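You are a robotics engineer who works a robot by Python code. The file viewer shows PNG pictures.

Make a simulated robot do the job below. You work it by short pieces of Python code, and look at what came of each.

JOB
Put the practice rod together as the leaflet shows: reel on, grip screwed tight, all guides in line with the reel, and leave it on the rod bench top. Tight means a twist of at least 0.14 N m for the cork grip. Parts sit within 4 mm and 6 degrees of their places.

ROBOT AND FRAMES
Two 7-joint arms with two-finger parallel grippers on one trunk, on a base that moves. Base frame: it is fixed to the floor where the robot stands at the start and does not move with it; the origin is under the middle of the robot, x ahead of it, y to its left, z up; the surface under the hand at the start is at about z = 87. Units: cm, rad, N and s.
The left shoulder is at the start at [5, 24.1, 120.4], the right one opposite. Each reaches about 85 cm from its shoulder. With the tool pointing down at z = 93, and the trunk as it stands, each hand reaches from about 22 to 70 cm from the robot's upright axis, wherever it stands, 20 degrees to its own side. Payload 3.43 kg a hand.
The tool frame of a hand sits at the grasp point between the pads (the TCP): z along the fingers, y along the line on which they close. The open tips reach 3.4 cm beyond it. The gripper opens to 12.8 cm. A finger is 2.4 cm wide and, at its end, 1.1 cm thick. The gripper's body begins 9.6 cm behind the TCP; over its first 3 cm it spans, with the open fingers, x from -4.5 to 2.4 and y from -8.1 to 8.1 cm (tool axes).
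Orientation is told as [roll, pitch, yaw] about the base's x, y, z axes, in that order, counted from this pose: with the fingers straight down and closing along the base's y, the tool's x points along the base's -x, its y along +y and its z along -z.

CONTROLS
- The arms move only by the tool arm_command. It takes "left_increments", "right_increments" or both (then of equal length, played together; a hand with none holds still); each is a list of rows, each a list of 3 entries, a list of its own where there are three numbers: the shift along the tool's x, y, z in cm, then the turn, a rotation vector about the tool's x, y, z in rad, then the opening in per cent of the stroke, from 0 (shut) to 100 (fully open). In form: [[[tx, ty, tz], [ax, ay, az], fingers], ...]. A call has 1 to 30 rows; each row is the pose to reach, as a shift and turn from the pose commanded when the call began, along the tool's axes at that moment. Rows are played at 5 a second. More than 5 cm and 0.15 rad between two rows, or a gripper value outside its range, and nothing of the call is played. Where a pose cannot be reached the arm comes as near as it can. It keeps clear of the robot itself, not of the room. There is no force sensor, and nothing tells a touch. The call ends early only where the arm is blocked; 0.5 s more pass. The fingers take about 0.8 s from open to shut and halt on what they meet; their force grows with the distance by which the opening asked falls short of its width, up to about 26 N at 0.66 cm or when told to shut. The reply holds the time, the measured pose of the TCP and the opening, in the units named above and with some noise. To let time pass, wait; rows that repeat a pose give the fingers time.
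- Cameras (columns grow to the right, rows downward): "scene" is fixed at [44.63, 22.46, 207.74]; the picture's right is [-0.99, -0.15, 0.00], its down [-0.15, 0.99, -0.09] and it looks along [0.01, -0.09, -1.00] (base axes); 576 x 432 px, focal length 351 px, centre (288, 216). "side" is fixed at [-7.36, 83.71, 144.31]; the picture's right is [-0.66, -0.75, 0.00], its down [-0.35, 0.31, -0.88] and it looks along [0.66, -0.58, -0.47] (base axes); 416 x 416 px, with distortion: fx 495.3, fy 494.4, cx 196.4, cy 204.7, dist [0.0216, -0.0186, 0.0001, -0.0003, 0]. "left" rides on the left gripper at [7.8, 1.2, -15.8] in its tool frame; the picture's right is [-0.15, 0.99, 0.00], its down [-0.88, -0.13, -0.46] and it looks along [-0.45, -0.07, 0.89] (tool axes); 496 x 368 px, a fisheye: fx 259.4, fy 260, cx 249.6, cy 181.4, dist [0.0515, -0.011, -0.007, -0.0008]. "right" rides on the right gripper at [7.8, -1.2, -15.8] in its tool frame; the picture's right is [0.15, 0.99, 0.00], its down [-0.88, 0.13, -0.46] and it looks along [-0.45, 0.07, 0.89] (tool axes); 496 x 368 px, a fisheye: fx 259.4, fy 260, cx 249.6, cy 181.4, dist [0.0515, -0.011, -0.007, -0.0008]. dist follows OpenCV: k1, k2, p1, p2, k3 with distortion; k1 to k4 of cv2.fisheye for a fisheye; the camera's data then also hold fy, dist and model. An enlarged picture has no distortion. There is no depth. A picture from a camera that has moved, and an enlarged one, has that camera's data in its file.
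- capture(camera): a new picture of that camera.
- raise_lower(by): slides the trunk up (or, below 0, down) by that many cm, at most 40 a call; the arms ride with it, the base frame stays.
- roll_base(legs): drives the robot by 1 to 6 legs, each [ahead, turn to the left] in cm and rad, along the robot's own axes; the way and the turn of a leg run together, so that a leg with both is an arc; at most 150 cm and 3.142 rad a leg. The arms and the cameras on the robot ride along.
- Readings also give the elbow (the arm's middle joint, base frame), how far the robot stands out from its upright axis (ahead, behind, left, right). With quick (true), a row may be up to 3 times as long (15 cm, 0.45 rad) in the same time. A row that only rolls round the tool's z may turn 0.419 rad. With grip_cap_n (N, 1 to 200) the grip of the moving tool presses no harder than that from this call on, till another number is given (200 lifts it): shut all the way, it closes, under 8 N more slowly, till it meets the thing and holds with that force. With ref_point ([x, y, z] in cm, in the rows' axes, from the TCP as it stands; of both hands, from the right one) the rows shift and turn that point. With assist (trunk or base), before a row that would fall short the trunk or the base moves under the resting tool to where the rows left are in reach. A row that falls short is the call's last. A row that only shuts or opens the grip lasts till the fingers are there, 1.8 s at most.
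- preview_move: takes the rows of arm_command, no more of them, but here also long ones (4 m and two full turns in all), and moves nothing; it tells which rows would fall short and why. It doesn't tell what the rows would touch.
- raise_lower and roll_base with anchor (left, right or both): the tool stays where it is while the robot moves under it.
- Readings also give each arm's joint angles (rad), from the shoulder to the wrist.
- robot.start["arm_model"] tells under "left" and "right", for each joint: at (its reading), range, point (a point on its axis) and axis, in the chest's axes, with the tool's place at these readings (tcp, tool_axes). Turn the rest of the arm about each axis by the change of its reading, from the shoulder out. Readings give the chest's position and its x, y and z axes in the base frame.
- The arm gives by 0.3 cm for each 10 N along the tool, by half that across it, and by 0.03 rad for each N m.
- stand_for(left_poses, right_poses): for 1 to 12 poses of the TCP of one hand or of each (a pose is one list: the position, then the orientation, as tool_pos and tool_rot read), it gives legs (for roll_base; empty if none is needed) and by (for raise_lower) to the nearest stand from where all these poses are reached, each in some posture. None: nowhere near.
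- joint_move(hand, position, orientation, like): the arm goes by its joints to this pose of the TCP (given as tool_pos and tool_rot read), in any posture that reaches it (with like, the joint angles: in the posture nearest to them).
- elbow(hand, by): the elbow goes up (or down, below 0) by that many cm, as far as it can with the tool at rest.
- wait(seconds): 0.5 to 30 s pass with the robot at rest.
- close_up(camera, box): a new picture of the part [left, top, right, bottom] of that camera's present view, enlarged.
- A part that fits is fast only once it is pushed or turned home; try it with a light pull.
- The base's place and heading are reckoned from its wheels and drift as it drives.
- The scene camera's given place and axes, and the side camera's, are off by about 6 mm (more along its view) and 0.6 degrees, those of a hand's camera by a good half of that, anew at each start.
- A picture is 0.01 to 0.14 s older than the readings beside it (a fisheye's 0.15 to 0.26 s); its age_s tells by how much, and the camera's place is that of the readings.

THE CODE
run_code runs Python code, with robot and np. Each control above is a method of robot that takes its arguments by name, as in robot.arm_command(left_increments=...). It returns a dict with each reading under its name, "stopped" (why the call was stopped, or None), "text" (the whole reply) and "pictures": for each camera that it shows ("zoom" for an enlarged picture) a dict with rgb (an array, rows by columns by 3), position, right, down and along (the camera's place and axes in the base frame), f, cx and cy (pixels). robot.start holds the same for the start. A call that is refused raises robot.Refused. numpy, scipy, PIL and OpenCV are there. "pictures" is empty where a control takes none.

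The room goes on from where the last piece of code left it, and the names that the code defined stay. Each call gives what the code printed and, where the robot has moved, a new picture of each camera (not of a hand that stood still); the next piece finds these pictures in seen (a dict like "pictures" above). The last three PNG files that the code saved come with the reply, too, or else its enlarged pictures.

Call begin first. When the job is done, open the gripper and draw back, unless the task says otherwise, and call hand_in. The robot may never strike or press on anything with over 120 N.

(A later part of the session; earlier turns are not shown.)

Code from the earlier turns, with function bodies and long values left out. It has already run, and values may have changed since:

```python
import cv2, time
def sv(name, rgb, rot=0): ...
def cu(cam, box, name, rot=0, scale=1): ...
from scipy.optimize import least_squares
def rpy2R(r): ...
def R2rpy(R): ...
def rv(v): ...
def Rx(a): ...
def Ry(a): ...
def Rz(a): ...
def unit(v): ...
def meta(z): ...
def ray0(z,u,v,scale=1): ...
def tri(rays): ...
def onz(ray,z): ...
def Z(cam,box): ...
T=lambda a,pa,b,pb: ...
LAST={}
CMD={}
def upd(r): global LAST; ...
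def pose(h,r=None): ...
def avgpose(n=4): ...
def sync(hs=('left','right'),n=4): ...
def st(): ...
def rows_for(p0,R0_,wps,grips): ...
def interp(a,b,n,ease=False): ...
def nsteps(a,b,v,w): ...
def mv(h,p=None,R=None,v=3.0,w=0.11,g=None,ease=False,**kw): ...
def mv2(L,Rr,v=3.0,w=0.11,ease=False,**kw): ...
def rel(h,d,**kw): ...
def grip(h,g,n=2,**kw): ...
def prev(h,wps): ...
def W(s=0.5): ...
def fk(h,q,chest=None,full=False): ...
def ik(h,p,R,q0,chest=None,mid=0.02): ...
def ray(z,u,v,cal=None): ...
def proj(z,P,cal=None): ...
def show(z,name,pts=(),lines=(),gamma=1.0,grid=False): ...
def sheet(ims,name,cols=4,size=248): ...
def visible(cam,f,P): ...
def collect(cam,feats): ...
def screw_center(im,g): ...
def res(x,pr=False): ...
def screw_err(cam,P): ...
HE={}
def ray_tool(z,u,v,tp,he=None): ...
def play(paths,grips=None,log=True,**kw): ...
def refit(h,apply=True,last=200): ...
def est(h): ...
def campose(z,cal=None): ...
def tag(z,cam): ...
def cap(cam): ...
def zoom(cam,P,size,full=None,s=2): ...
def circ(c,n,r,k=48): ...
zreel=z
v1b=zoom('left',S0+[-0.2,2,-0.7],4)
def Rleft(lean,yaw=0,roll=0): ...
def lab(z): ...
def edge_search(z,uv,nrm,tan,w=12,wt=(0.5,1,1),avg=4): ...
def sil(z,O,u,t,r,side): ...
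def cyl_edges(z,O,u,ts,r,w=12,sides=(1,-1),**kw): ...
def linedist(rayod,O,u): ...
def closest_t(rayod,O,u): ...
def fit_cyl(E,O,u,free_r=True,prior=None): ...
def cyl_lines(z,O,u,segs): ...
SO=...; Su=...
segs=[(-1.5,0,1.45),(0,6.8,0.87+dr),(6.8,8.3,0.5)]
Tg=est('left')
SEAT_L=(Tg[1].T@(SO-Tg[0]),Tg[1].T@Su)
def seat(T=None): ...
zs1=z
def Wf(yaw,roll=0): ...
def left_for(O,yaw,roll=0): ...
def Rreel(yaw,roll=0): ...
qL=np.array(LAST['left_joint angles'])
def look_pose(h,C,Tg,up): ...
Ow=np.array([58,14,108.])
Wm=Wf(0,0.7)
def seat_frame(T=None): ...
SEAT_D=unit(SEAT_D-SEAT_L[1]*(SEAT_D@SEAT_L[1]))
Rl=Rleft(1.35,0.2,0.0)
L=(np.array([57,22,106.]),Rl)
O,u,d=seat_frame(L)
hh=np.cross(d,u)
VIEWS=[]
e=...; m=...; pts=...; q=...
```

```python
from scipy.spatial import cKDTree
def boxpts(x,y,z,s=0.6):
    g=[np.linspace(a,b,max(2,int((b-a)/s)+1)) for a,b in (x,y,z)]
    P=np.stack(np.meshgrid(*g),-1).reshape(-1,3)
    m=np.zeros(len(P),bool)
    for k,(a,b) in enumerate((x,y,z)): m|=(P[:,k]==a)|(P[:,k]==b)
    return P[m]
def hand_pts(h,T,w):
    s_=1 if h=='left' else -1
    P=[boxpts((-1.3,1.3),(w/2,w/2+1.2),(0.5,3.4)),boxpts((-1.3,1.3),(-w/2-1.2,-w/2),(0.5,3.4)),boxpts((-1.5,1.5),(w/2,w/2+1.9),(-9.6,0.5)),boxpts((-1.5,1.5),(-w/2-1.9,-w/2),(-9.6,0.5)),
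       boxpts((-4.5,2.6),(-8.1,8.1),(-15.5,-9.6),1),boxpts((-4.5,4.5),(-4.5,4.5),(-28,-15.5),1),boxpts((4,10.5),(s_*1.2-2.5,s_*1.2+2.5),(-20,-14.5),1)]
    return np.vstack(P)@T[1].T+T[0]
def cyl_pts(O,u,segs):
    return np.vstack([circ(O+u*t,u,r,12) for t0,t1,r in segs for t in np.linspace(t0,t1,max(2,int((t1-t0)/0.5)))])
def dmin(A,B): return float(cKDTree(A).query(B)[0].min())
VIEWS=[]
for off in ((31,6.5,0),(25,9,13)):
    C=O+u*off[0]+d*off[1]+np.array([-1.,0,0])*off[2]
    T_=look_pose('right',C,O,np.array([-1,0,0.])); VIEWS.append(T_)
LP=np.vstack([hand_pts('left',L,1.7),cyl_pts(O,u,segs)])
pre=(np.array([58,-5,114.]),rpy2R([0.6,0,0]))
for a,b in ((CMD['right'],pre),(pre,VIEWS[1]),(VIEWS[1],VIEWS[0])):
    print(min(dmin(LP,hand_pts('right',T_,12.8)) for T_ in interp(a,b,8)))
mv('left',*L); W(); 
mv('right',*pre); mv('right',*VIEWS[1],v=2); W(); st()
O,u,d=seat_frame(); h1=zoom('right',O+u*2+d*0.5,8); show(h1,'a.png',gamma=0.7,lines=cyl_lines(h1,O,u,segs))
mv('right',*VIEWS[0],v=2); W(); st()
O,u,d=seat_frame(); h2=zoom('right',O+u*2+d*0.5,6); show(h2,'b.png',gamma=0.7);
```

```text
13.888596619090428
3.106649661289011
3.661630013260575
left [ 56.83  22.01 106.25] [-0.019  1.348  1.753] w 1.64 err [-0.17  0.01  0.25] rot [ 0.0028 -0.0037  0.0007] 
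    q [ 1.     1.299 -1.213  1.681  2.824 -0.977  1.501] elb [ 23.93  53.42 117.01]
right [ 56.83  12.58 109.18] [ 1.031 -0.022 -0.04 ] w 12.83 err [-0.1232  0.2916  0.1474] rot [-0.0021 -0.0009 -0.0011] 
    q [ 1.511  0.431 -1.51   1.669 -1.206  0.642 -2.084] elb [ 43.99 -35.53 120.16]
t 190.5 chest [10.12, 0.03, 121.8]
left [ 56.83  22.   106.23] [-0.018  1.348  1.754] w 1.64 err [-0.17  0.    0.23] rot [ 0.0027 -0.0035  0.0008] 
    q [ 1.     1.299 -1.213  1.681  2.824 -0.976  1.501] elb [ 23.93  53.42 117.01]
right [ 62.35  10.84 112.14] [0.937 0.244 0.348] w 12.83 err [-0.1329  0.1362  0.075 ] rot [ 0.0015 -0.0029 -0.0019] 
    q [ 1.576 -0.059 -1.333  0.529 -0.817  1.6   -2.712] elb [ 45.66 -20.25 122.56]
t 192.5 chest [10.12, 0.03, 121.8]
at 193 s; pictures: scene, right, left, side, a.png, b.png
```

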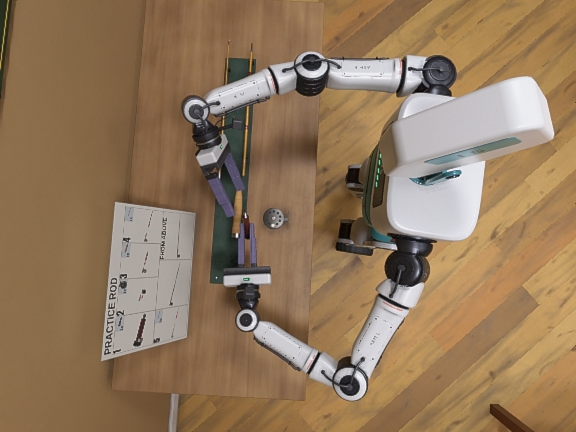

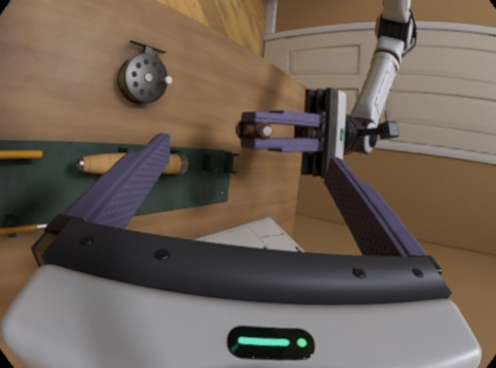

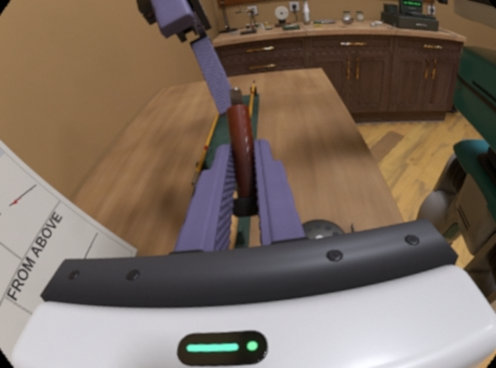

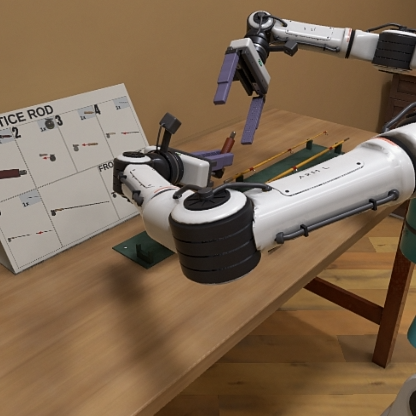

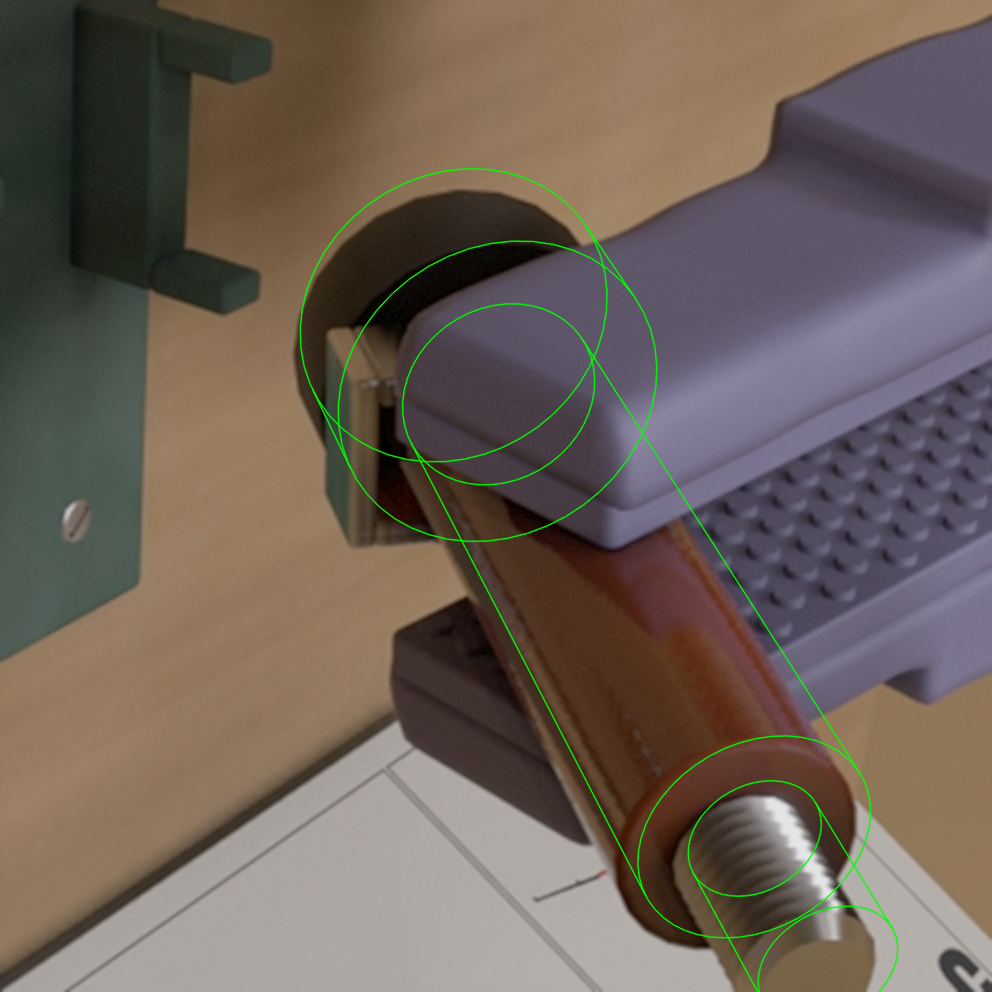

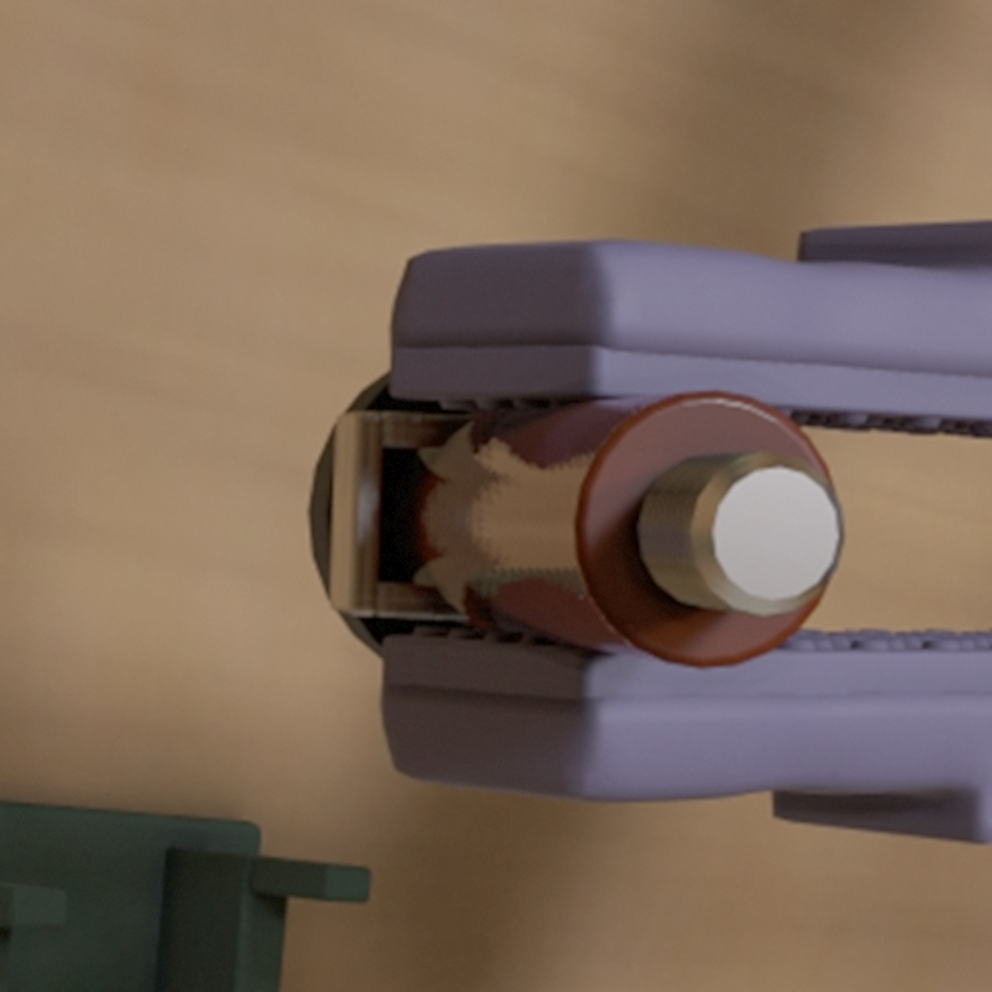

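```python
def onplane(r_,P,n): o,d_=r_; return o+d_*((np.array(P)-o)@n)/(d_@n)
# side view on rests
d0=unit(np.array([0,0,-1.])-Su*(-Su[2])); h0=np.cross(d0,Su); M0=np.array([Su,d0,h0]); print(M0)
for n,uv in dict(roof_outer_front=(454,388),roof_outer_back=(598,353),line_front=(459,415),line_back=(603,378),wall_end_front=(474,525),wall_end_back=(619,490)).items():
    print(n,M0@(onplane(ray(v1b,*uv),SO+h0*0.8,h0)-SO))
O,u,d=seat_frame(h2['poses']['left']); hh=np.cross(d,u); M=np.array([u,d,hh])
c=onplane(ray(h2,708,528),O+u*6.8,u); print('front centre',M@(c-O)); O2=c-u*6.8
print('stud end',M@(onplane(ray(h2,775,532),O2+u*8.3,u)-O2))
for n,uv in dict(outer_a=(356,411),outer_b=(350,614),inner_a=(381,447),inner_b=(378,582),wall_a=(450,412),wall_b=(445,617),barrel=(420,513)).items():
    print(n,M@(onplane(ray(h2,*uv),O2+u*0.95,u)-O2))
for uv in ((310,513),(388,375),(383,654),(345,412),(340,612)): print('cap',M@(onplane(ray(h2,*uv),O2-u*1.1,u)-O2),M@(onplane(ray(h2,*uv),O2,u)-O2))
im=show(h2,None,gamma=0.6)[380:660,290:570]; sv('a.png',cv2.resize(im,None,fx=3.5,fy=3.5,interpolation=cv2.INTER_CUBIC))
im=show(h1,None,gamma=0.6)[300:580,260:540]; sv('b.png',cv2.resize(im,None,fx=3.5,fy=3.5,interpolation=cv2.INTER_CUBIC))
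```

```text
[[ 0.0897 -0.996   0.0034]
 [ 0.0003 -0.0034 -1.    ]
 [-0.996  -0.0897  0.    ]]
roof_outer_front [0.8775 1.3474 0.8   ]
roof_outer_back [-0.0672  1.3497  0.8   ]
line_front [0.8731 1.1555 0.8   ]
line_back [-0.0721  1.1731  0.8   ]
wall_end_front [0.8892 0.3886 0.8   ]
wall_end_back [-0.0544  0.3984  0.8   ]
front centre [ 6.8     0.1056 -0.0641]
stud end [ 8.3    -0.0365 -0.008 ]
outer_a [0.95   1.4067 0.8173]
outer_b [ 0.95    1.419  -0.7847]
inner_a [0.95   1.1971 0.5429]
inner_b [ 0.95    1.1956 -0.524 ]
wall_a [0.95   0.6412 0.8369]
wall_b [ 0.95    0.6366 -0.7891]
barrel [0.95   0.8652 0.0333]
cap [-1.1     1.448   0.0023] [0.     1.6165 0.0043]
cap [-1.1     0.7985  1.179 ] [-0.      0.9893  1.1406]
cap [-1.1    0.784 -1.177] [ 0.      0.9753 -1.1346]
cap [-1.1     1.1633  0.8574] [0.     1.3416 0.83  ]
cap [-1.1     1.1693 -0.8275] [ 0.      1.3473 -0.7971]
at 193 s; pictures: a.png, b.png
```

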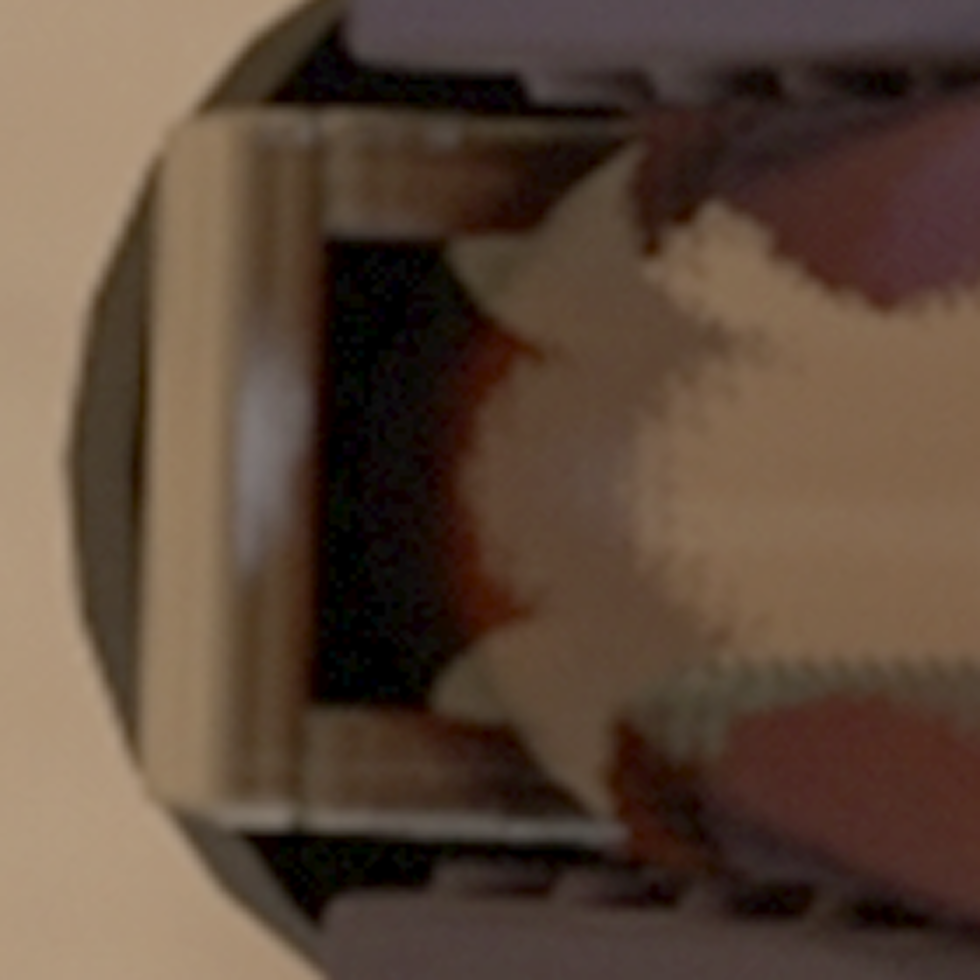

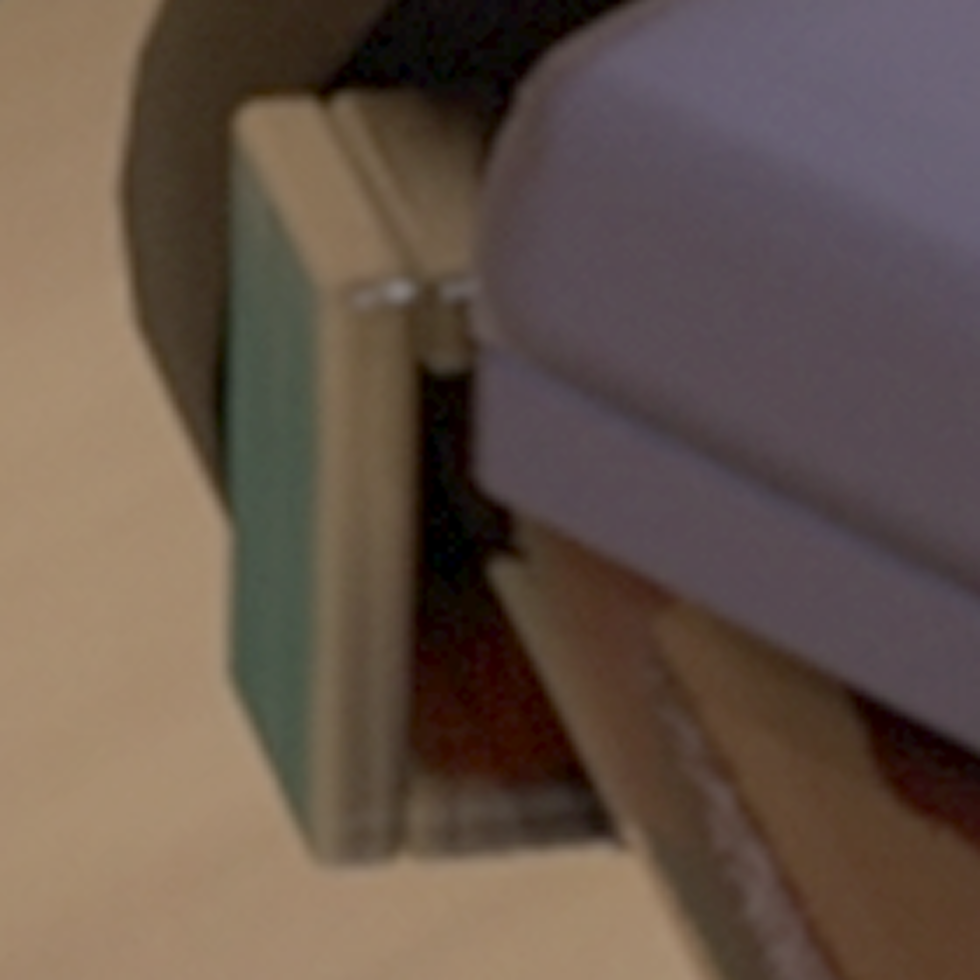

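```python
mv('right',*VIEWS[1],v=2); mv('right',*pre)
mv('left',*left_for([56,42,108],0.0,0.0))
HUB2=onz(ray(zreel,501,465),89.84); f1=onz(ray(zreel,334,830),88.75); f2=onz(ray(zreel,784,771),88.75); print(HUB2,f1,f2,np.linalg.norm(f1-f2))
fy=np.arctan2(-(f1-f2)[0],(f1-f2)[1]); print(fy)
w=(np.array([HUB2[0],HUB2[1],99]),rpy2R([0,0,fy])); prev('right',[w,(w[0]-[0,0,8.5],w[1])])
mv('right',*w,g=75); W(); st(); refit('left'); refit('right')
z=zoom('right',HUB2+[-1.5,0,-1],12); show(z,'a.png',[HUB2,f1,f2]); zr1=z
```

```text
[51.0093 14.9298 89.84  ] [45.6457 17.5605 88.75  ] [46.1967 11.3829 88.75  ] 6.202138441024465
0.088954457443936
every row is in reach
left [ 56.06  40.54 110.14] [0.005 0.522 1.572] w 1.64 err [0.0849 0.0301 0.0786] rot [-0.002   0.0043 -0.0013] 
    q [ 1.501  1.229 -1.189  1.328  2.004 -1.794  1.796] elb [ 27.26  52.57 121.83]
right [51.07 14.97 99.22] [0.    0.001 0.092] w 9.58 err [0.0607 0.0402 0.22  ] rot [-0.0001  0.001   0.003 ] 
    q [ 1.77  -0.279 -1.798  1.161 -1.278  1.395 -1.845] elb [ 43.52 -13.83 127.51]
t 201.0 chest [9.92, -0.0, 122.09]
refit left 10 [-0.0006 -0.0001  0.0015  0.0346  0.0399  0.0096] 0.9697475086067016
refit right 6 [-0.0005 -0.0004 -0.0006 -0.1437  0.2014  0.1042] 1.0189348477279212
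at 201 s; pictures: scene, right, left, side, a.png
```

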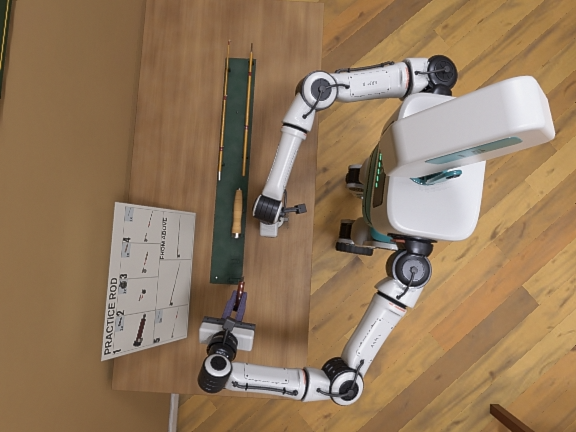

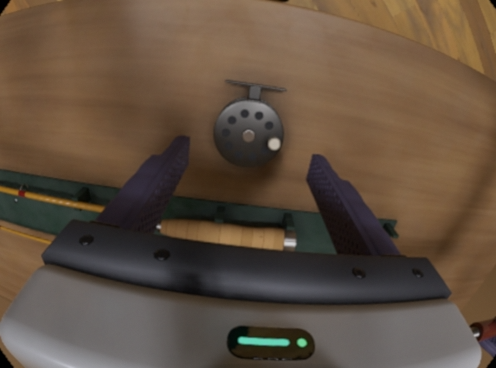

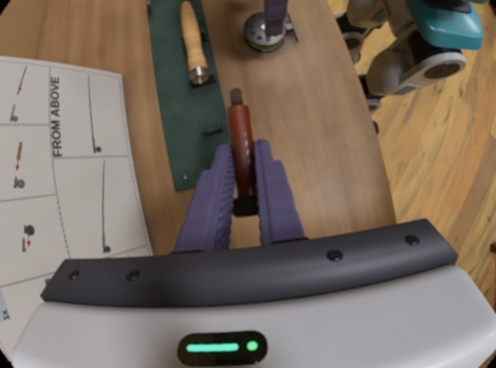

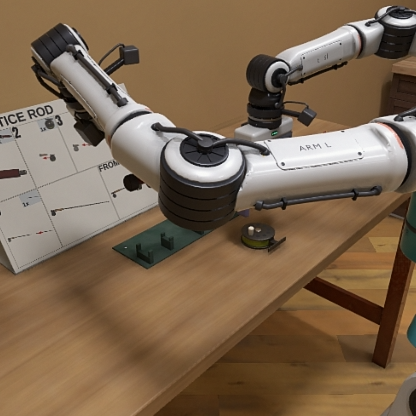

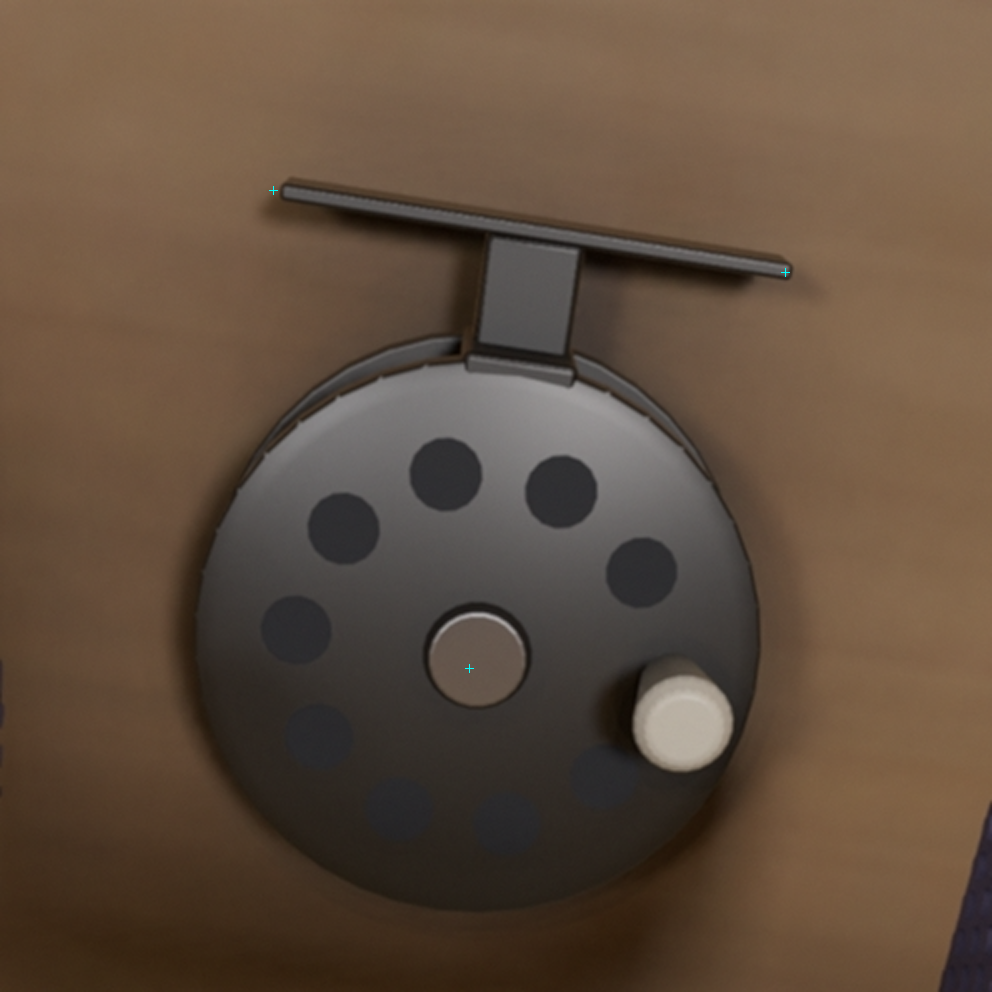

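```python
HUB3=onz(ray(zr1,478,659),89.84); f1=onz(ray(zr1,281,190),88.75); f2=onz(ray(zr1,793,270),88.75); print(HUB3,f1,f2,np.linalg.norm(f1-f2))
fy=np.arctan2(-(f2-f1)[0],(f2-f1)[1]); print(fy)
c=(HUB3+HUB2)/2
mv('right',[c[0],c[1],93],rpy2R([0,0,fy]),v=1.5); W(); st()
mv('right',[c[0],c[1],90.62],v=0.5); W(); st()
zr2=zoom('right',c+[-1.5,0,-1],12); show(zr2,'a.png',[c])
grip('right',0,grip_cap_n=6,log=False); W(); print(LAST['right_grip_width'])
grip('right',0,grip_cap_n=200,log=False); W(); print(LAST['right_grip_width'])
Tgr=est('right')
rel('right',[0,0,2],v=0.7); rel('right',[0,0,8],v=2); W(); st()
zr3=zoom('right',c+[-1.5,0,9],12); show(zr3,'b.png',[c+[0,0,10]]);
```

```text
[50.8712 15.01   89.84  ] [46.1728 11.4729 88.75  ] [45.6006 17.652  88.75  ] 6.205489623738044
0.09234109848171336
left [ 56.06  40.53 110.14] [0.005 0.522 1.572] w 1.64 err [ 0.0504 -0.0197  0.0691] rot [-0.0014  0.0044 -0.0028] 
    q [ 1.499  1.229 -1.189  1.33   2.004 -1.792  1.796] elb [ 27.23  52.75 121.97]
right [50.92 14.86 93.1 ] [0.    0.001 0.092] w 9.58 err [-0.0202 -0.1099  0.1   ] rot [-0.0001  0.001  -0.0003] 
    q [ 1.677 -0.295 -1.901  1.154 -1.323  1.288 -1.84 ] elb [ 44.   -13.63 124.7 ]
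t 202.8 chest [10.12, 0.04, 122.12]
left [ 56.06  40.53 110.14] [0.005 0.522 1.572] w 1.64 err [ 0.0504 -0.0197  0.0691] rot [-0.0014  0.0044 -0.0028] 
    q [ 1.499  1.229 -1.189  1.33   2.004 -1.792  1.796] elb [ 27.23  52.75 121.97]
right [51.06 14.96 90.66] [0.    0.001 0.092] w 9.58 err [ 0.1198 -0.0099  0.04  ] rot [-0.0001  0.001  -0.0003] 
    q [ 1.63  -0.311 -1.932  1.127 -1.347  1.257 -1.845] elb [ 44.06 -13.17 123.11]
t 204.7 chest [10.12, 0.04, 122.12]
7.15
7.13
left [ 56.07  40.53 110.14] [0.005 0.522 1.572] w 1.64 err [ 0.0604 -0.0197  0.0691] rot [-0.0014  0.0044 -0.0028] 
    q [ 1.499  1.229 -1.189  1.33   2.004 -1.792  1.796] elb [ 27.23  52.75 121.97]
right [ 51.12  14.89 100.66] [0.    0.001 0.092] w 7.13 err [ 0.1798 -0.0799  0.04  ] rot [-0.0001  0.001  -0.0003] 
    q [ 1.799 -0.269 -1.784  1.166 -1.255  1.412 -1.85 ] elb [ 43.48 -14.04 128.33]
t 211.8 chest [10.13, 0.05, 122.12]
at 212 s; pictures: scene, right, side, a.png, b.png
```

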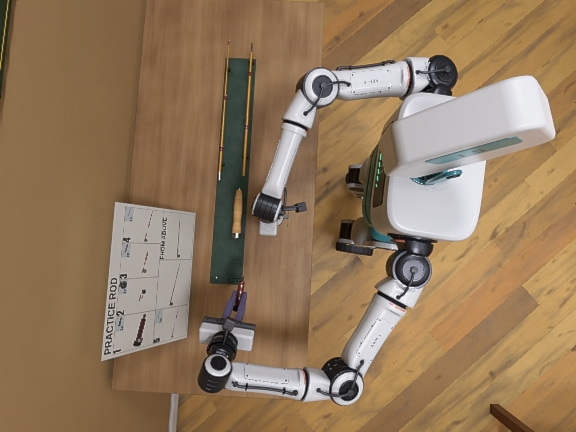

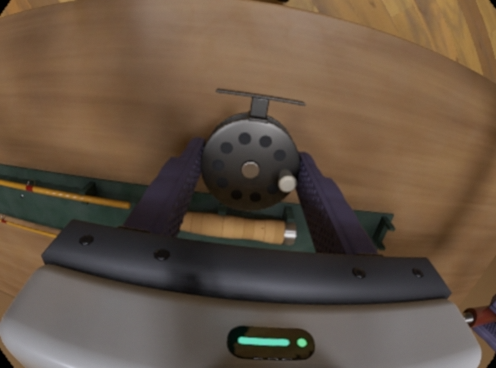

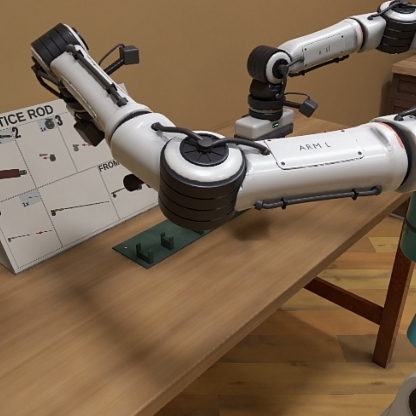

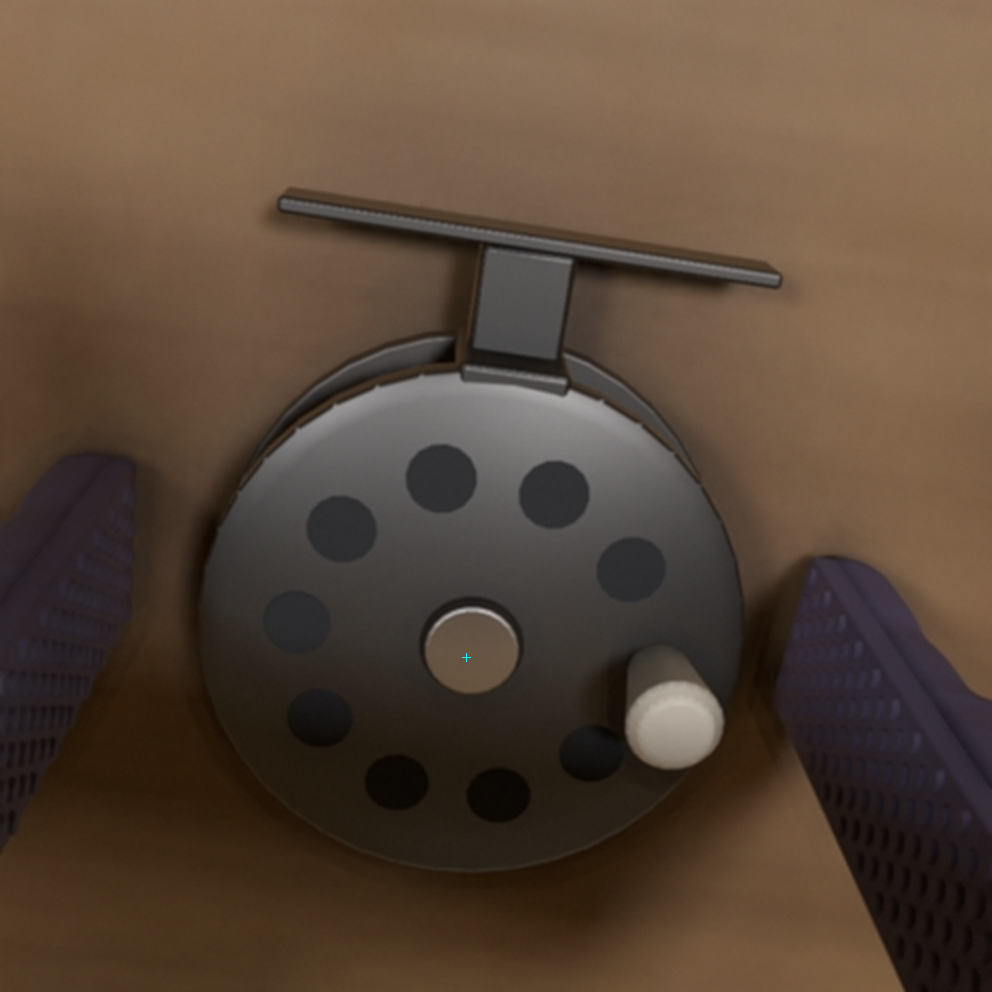

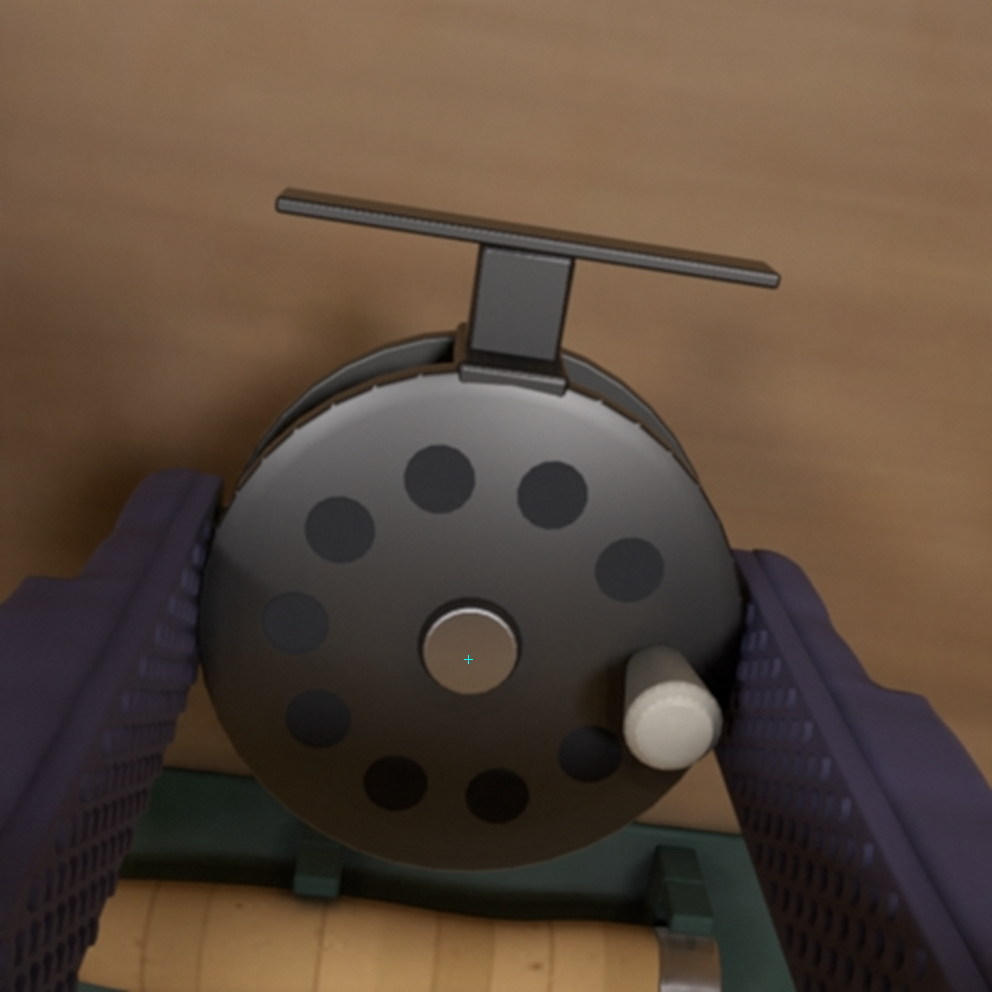

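```python
I3=(np.zeros(3),np.eye(3))
def rt(z,u_,v_): return ray_tool(z,u_,v_,I3)
a=onplane(rt(zr3,276,204),[0,0,1.87],np.array([0,0,1.])); b=onplane(rt(zr3,779,281),[0,0,1.87],np.array([0,0,1.])); print(a,b,np.linalg.norm(a-b))
print('far',onplane(rt(zr3,286,188),[0,0,2.87],np.array([0,0,1.])),onplane(rt(zr3,766,262),[0,0,2.87],np.array([0,0,1.])))
print('hub',onplane(rt(zr3,469,651),[0,0,0.78],np.array([0,0,1.])))
fu=unit(b-a); fh=np.array([0,0,-1.]); fd=np.cross(fu,fh); print(fu,fd)
FOOT=((a+b)/2+[0,0,0.5],np.array([fu,fd,fh]).T)   # centre, axes (u,d,h) in right tool
def seatM(T=None):
    O,u,d=seat_frame(T); return O,np.array([u,d,np.cross(d,u)]).T
def foot(T=None):
    p,R=T or est('right'); return p+R@FOOT[0],R@FOOT[1]
def right_for_foot(S,t,dd,h_=0,dR=np.eye(3)):
    O,M=S; R=M@dR@FOOT[1].T; return O+M@[3.1+t,0.975+dd,h_]-R@FOOT[0],R
def box_lines(c,M,hs):
    L=[]
    for k in range(3):
        i,j=[x for x in range(3) if x!=k]
        for si in (1,-1):
            for sj in (1,-1):
                v=np.zeros(3); v[i]=si*hs[i]; v[j]=sj*hs[j]; e=np.zeros(3); e[k]=hs[k]
                L.append([c+M@(v-e),c+M@(v+e)])
    return L
print(np.linalg.det(seatM()[1]),np.linalg.det(FOOT[1]))
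Lw=left_for([60,6,107],0.2,0.55); Sw=seatM(Lw)
Rw=right_for_foot(Sw,2.5,3.0); print(Rw[0],R2rpy(Rw[1]))
w1=(np.array([54,-5,104.]),rpy2R([0,0,-1.3])); w2=(np.array([53,-8,104.]),rpy2R([0,0,-2.6])); w3=right_for_foot(Sw,8,6)
prev('right',[w1,w2,w3,Rw]); prev('left',[Lw])
q=LAST['right_joint angles']
for w in (w1,w2,w3,Rw):
    q,e,m=ik('right',*w,q); pts=fk('right',q,full=True)[2]; print(w[0].round(1),q.round(2),round(e,2),round(m,2),pts[3].round(0),pts[5].round(0))
print(dmin(hand_pts('left',Lw,1.7),hand_pts('right',right_for_foot(Sw,0,0),7.1)))
```

```text
[ 5.1322 -3.0336  1.87  ] [5.1337 3.1201 1.87  ] 6.153743757841992
far [ 5.2015 -3.0316  2.87  ] [5.2017 3.1401 2.87  ]
hub [0.1712 0.0213 0.78  ]
[0.0002 1.     0.    ] [-1.      0.0002  0.    ]
-0.9999999999999992 -1.0
[ 54.4436  -0.8078 100.5027] [ 0.0074  1.0199 -2.9374]
every row is in reach
every row is in reach
[ 54.  -5. 104.] [ 1.89  0.35 -1.79  1.68 -1.28  1.44 -0.56] 0.0 0.57 [ 44. -33. 131.] [ 54.  -5. 128.]
[ 53.  -8. 104.] [ 1.9   0.46 -1.79  1.78 -1.3   1.44  0.73] 0.0 0.56 [ 42. -36. 131.] [ 53.  -8. 128.]
[54.  -6.5 98. ] [ 1.8   0.33 -2.29  2.38 -2.86  1.49  2.22] 0.0 0.0 [ 44. -33. 128.] [ 34. -10. 110.]
[ 54.4  -0.8 100.5] [ 1.74  0.23 -2.07  2.28 -2.71  1.56  2.1 ] 0.0 0.16 [ 45. -29. 126.] [ 35.  -5. 113.]
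3.9918505780151428
at 212 s; pictures: scene, side
```

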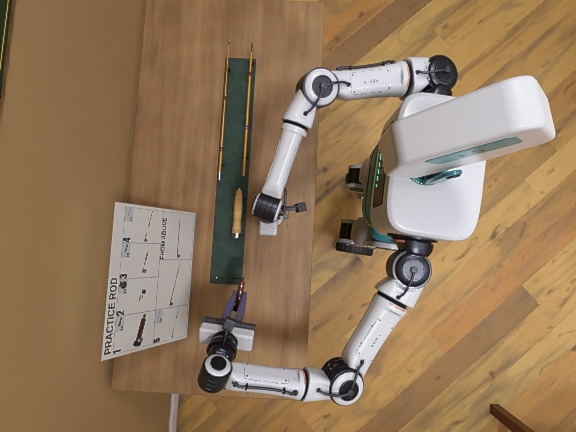

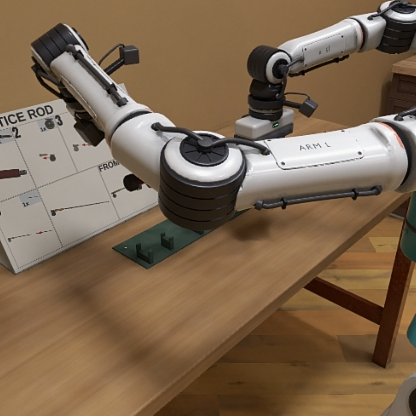

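```python
Lw=left_for([60,9,109],0.2,0.65); Sw=seatM(Lw)
Rw=right_for_foot(Sw,2.5,3.0); w3=right_for_foot(Sw,7,4)
q=LAST['right_joint angles']
for w in (w1,w2,w3,Rw,right_for_foot(Sw,0,0)):
    q,e,m=ik('right',*w,q); print(w[0].round(1),q.round(2),round(e,2),round(m,2))
print(ik('left',*Lw,LAST['left_joint angles']))
for w in (w1,w2,w3): mv('right',*w)
Lp=(Lw[0]+[0,6,3],Lw[1])
mv('left',*Lp); mv('left',*Lw,v=1.5); mv('right',*Rw,v=1.5); W(); st(); refit('left'); refit('right')
def seat_lines(z,S):
    O,M=S; return cyl_lines(z,O,M[:,0],segs)+box_lines(O+M@[0.475,0.88,0],M,[0.475,0.49,0.8])
def foot_lines(F): return box_lines(*F,[3.08,0.1,0.5])
S=seatM(); F=foot(); c=S[0]+S[1]@[4,2,0]
zr=zoom('right',c,14); show(zr,'a.png',lines=seat_lines(zr,S)+foot_lines(F),gamma=0.8)
zl=zoom('left',c,14); show(zl,'b.png',lines=seat_lines(zl,S)+foot_lines(F),gamma=0.8);
```

```text
[ 54.  -5. 104.] [ 1.89  0.35 -1.79  1.68 -1.28  1.44 -0.56] 0.0 0.57
[ 53.  -8. 104.] [ 1.9   0.46 -1.79  1.78 -1.3   1.44  0.73] 0.0 0.56
[ 54.1  -2.5 102.4] [ 1.79  0.34 -1.96  2.33 -2.54  1.49  1.97] 0.0 0.19
[ 53.8   2.1 103.2] [ 1.85  0.16 -1.95  2.22 -2.43  1.49  2.05] 0.0 0.29
[ 55.1   4.9 105.6] [ 1.9   0.1  -1.9   2.12 -2.33  1.45  1.99] 0.0 0.39
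(array([ 1.6008,  0.4058, -1.4425,  0.9197,  2.3241, -1.7323,  2.5861]), np.float64(0.0003639261678463564), np.float64(0.2748102083172377))
left [ 61.45   7.86 110.72] [0.722 0.404 2.104] w 1.64 err [-0.0492  0.0765  0.0639] rot [ 0.0011  0.0034 -0.0014] 
    q [ 1.503  0.389 -1.227  0.923  2.155 -1.801  2.642] elb [ 44.51  34.16 121.06]
right [ 53.77   1.94 103.38] [ 0.008  0.915 -2.929] w 7.13 err [-0.0711 -0.1301  0.1661] rot [-0.0018  0.0046  0.008 ] 
    q [ 2.117  0.024 -2.145  2.222 -2.34   1.262  2.271] elb [ 42.24 -23.06 137.93]
t 225.4 chest [10.12, 0.08, 122.39]
refit left 12 [ 0.0001 -0.0003 -0.0006 -0.0291 -0.0037  0.0033] 0.9081595501611005
refit right 14 [-0.0006  0.0004  0.0009  0.0394 -0.0873  0.0554] 0.9925349784752519
at 225 s; pictures: scene, right, left, side, a.png, b.png
```

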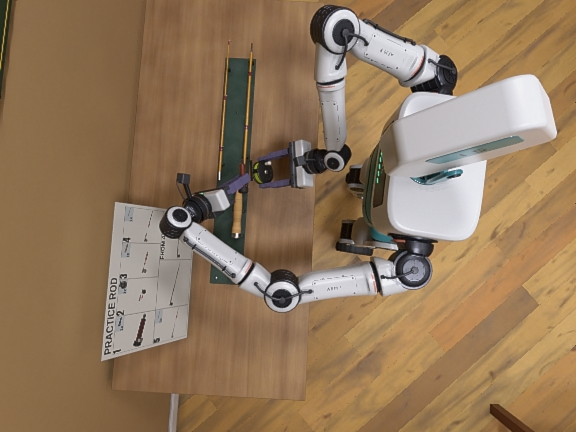

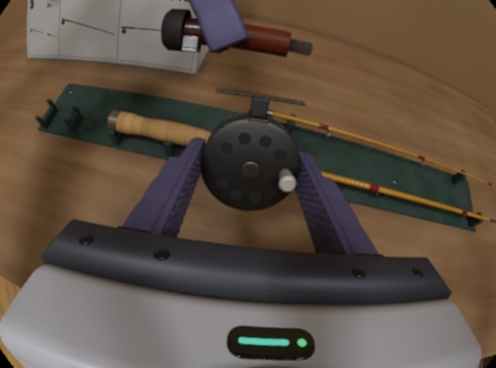

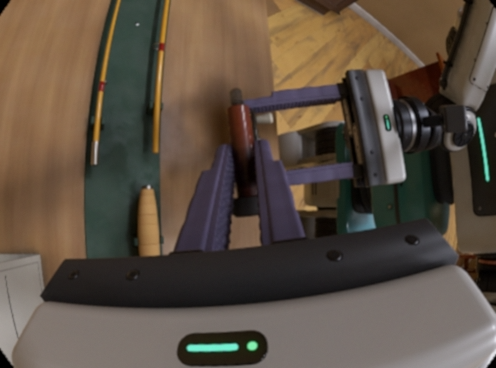

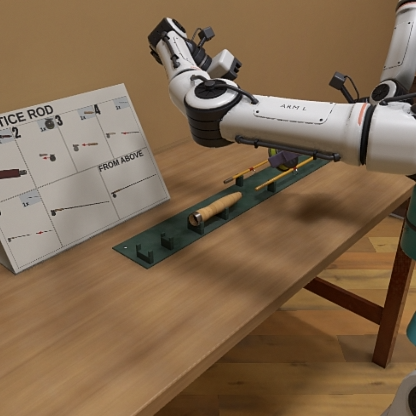

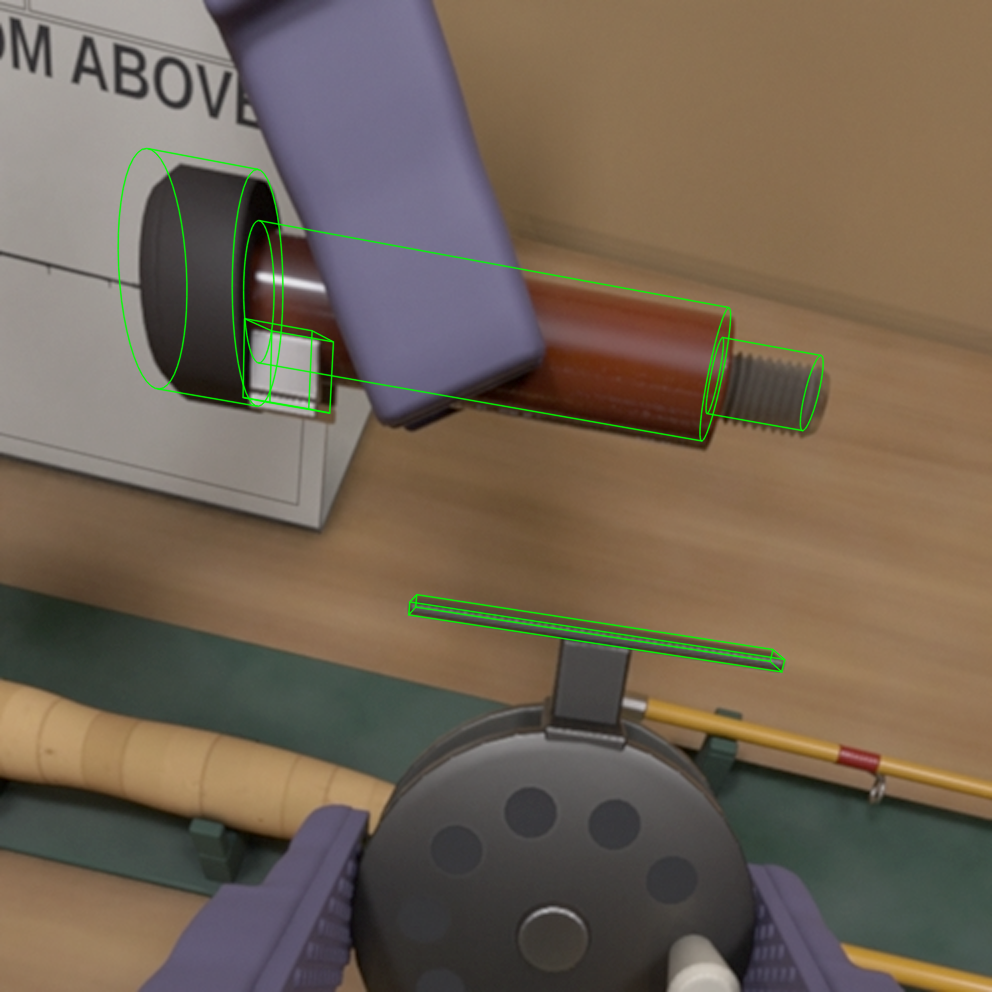

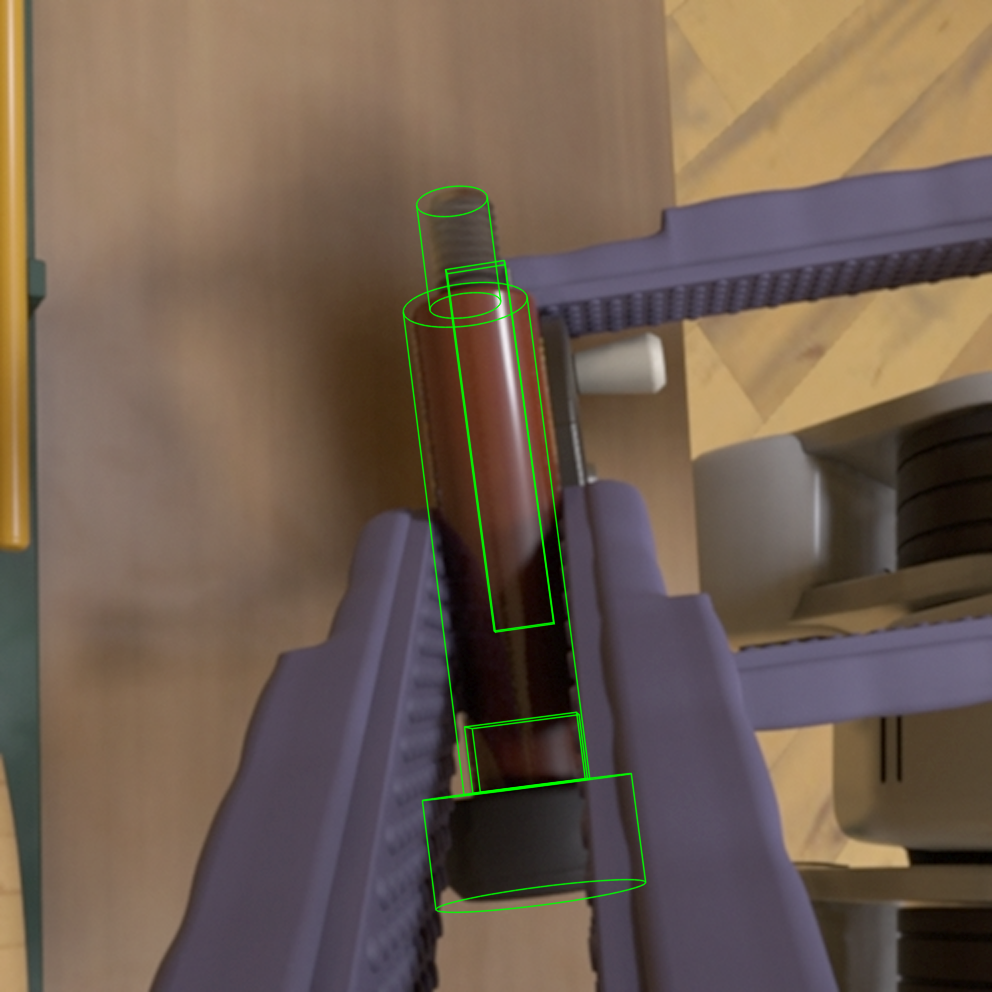

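```python
def lt(z): 
    z2=dict(z); z2['T']=HE[z['cam']]; return z2   # picture in own tool frame
# refit seat sideways in left tool frame
zz=lt(zs1); O,u=SEAT_L; hh=np.cross(SEAT_D,u)
O=O+hh*0.1
for w_ in (10,5):
    E=cyl_edges(zz,O,u,np.linspace(4.4,6.6,12),0.875,w_)
    RS=[ray(z,*e) for z,e,*_ in E]
    f=lambda x:[(abs(linedist(r_,O+hh*x[0],unit(u+hh*x[1])))-0.875-x[2])/0.01 for r_ in RS]+[x[1]/0.003]
    s=least_squares(f,[0,0,0],loss='cauchy'); print(s.x,np.median(abs(s.fun))); O=O+hh*s.x[0]; u=unit(u+hh*s.x[1])
print(SEAT_L,O,u)
SEAT_L=(O,u); SEAT_D=unit(SEAT_D-u*(u@SEAT_D))
Sw=seatM(CMD['left'])
mv('right',*right_for_foot(Sw,8.5,1.0),v=1.5); W(); st()
S=seatM(); F=foot(); c=S[0]+S[1]@[9.5,1,0]
zl=zoom('left',c,12); show(zl,'a.png',lines=seat_lines(zl,S)+foot_lines(F),gamma=0.8); show(zl,'b.png',gamma=0.8);
```

```text
[ 0.003  -0.0002  0.0162] 0.20311797571468393
[ 0.0004 -0.0001  0.0162] 0.20597549864019085
(array([-2.3174, -0.0249,  1.0485]), array([0.869 , 0.0039, 0.4948])) [-2.3177  0.0784  1.0482] [0.869  0.0036 0.4948]
left [ 61.47   7.84 110.73] [0.722 0.404 2.104] w 1.64 err [-0.0001  0.0603  0.0705] rot [ 0.001   0.0037 -0.0008] 
    q [ 1.504  0.389 -1.227  0.922  2.155 -1.803  2.642] elb [ 44.57  34.16 121.08]
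right [ 56.09  -3.7  104.67] [ 0.009  0.915 -2.939] w 7.13 err [-0.0082 -0.1171 -0.2219] rot [-0.0026  0.0048 -0.0025] 
    q [ 2.187  0.225 -2.232  2.306 -2.407  1.166  2.201] elb [ 40.59 -29.59 138.82]
t 227.3 chest [10.12, 0.08, 122.35]
at 227 s; pictures: scene, right, side, a.png, b.png
```

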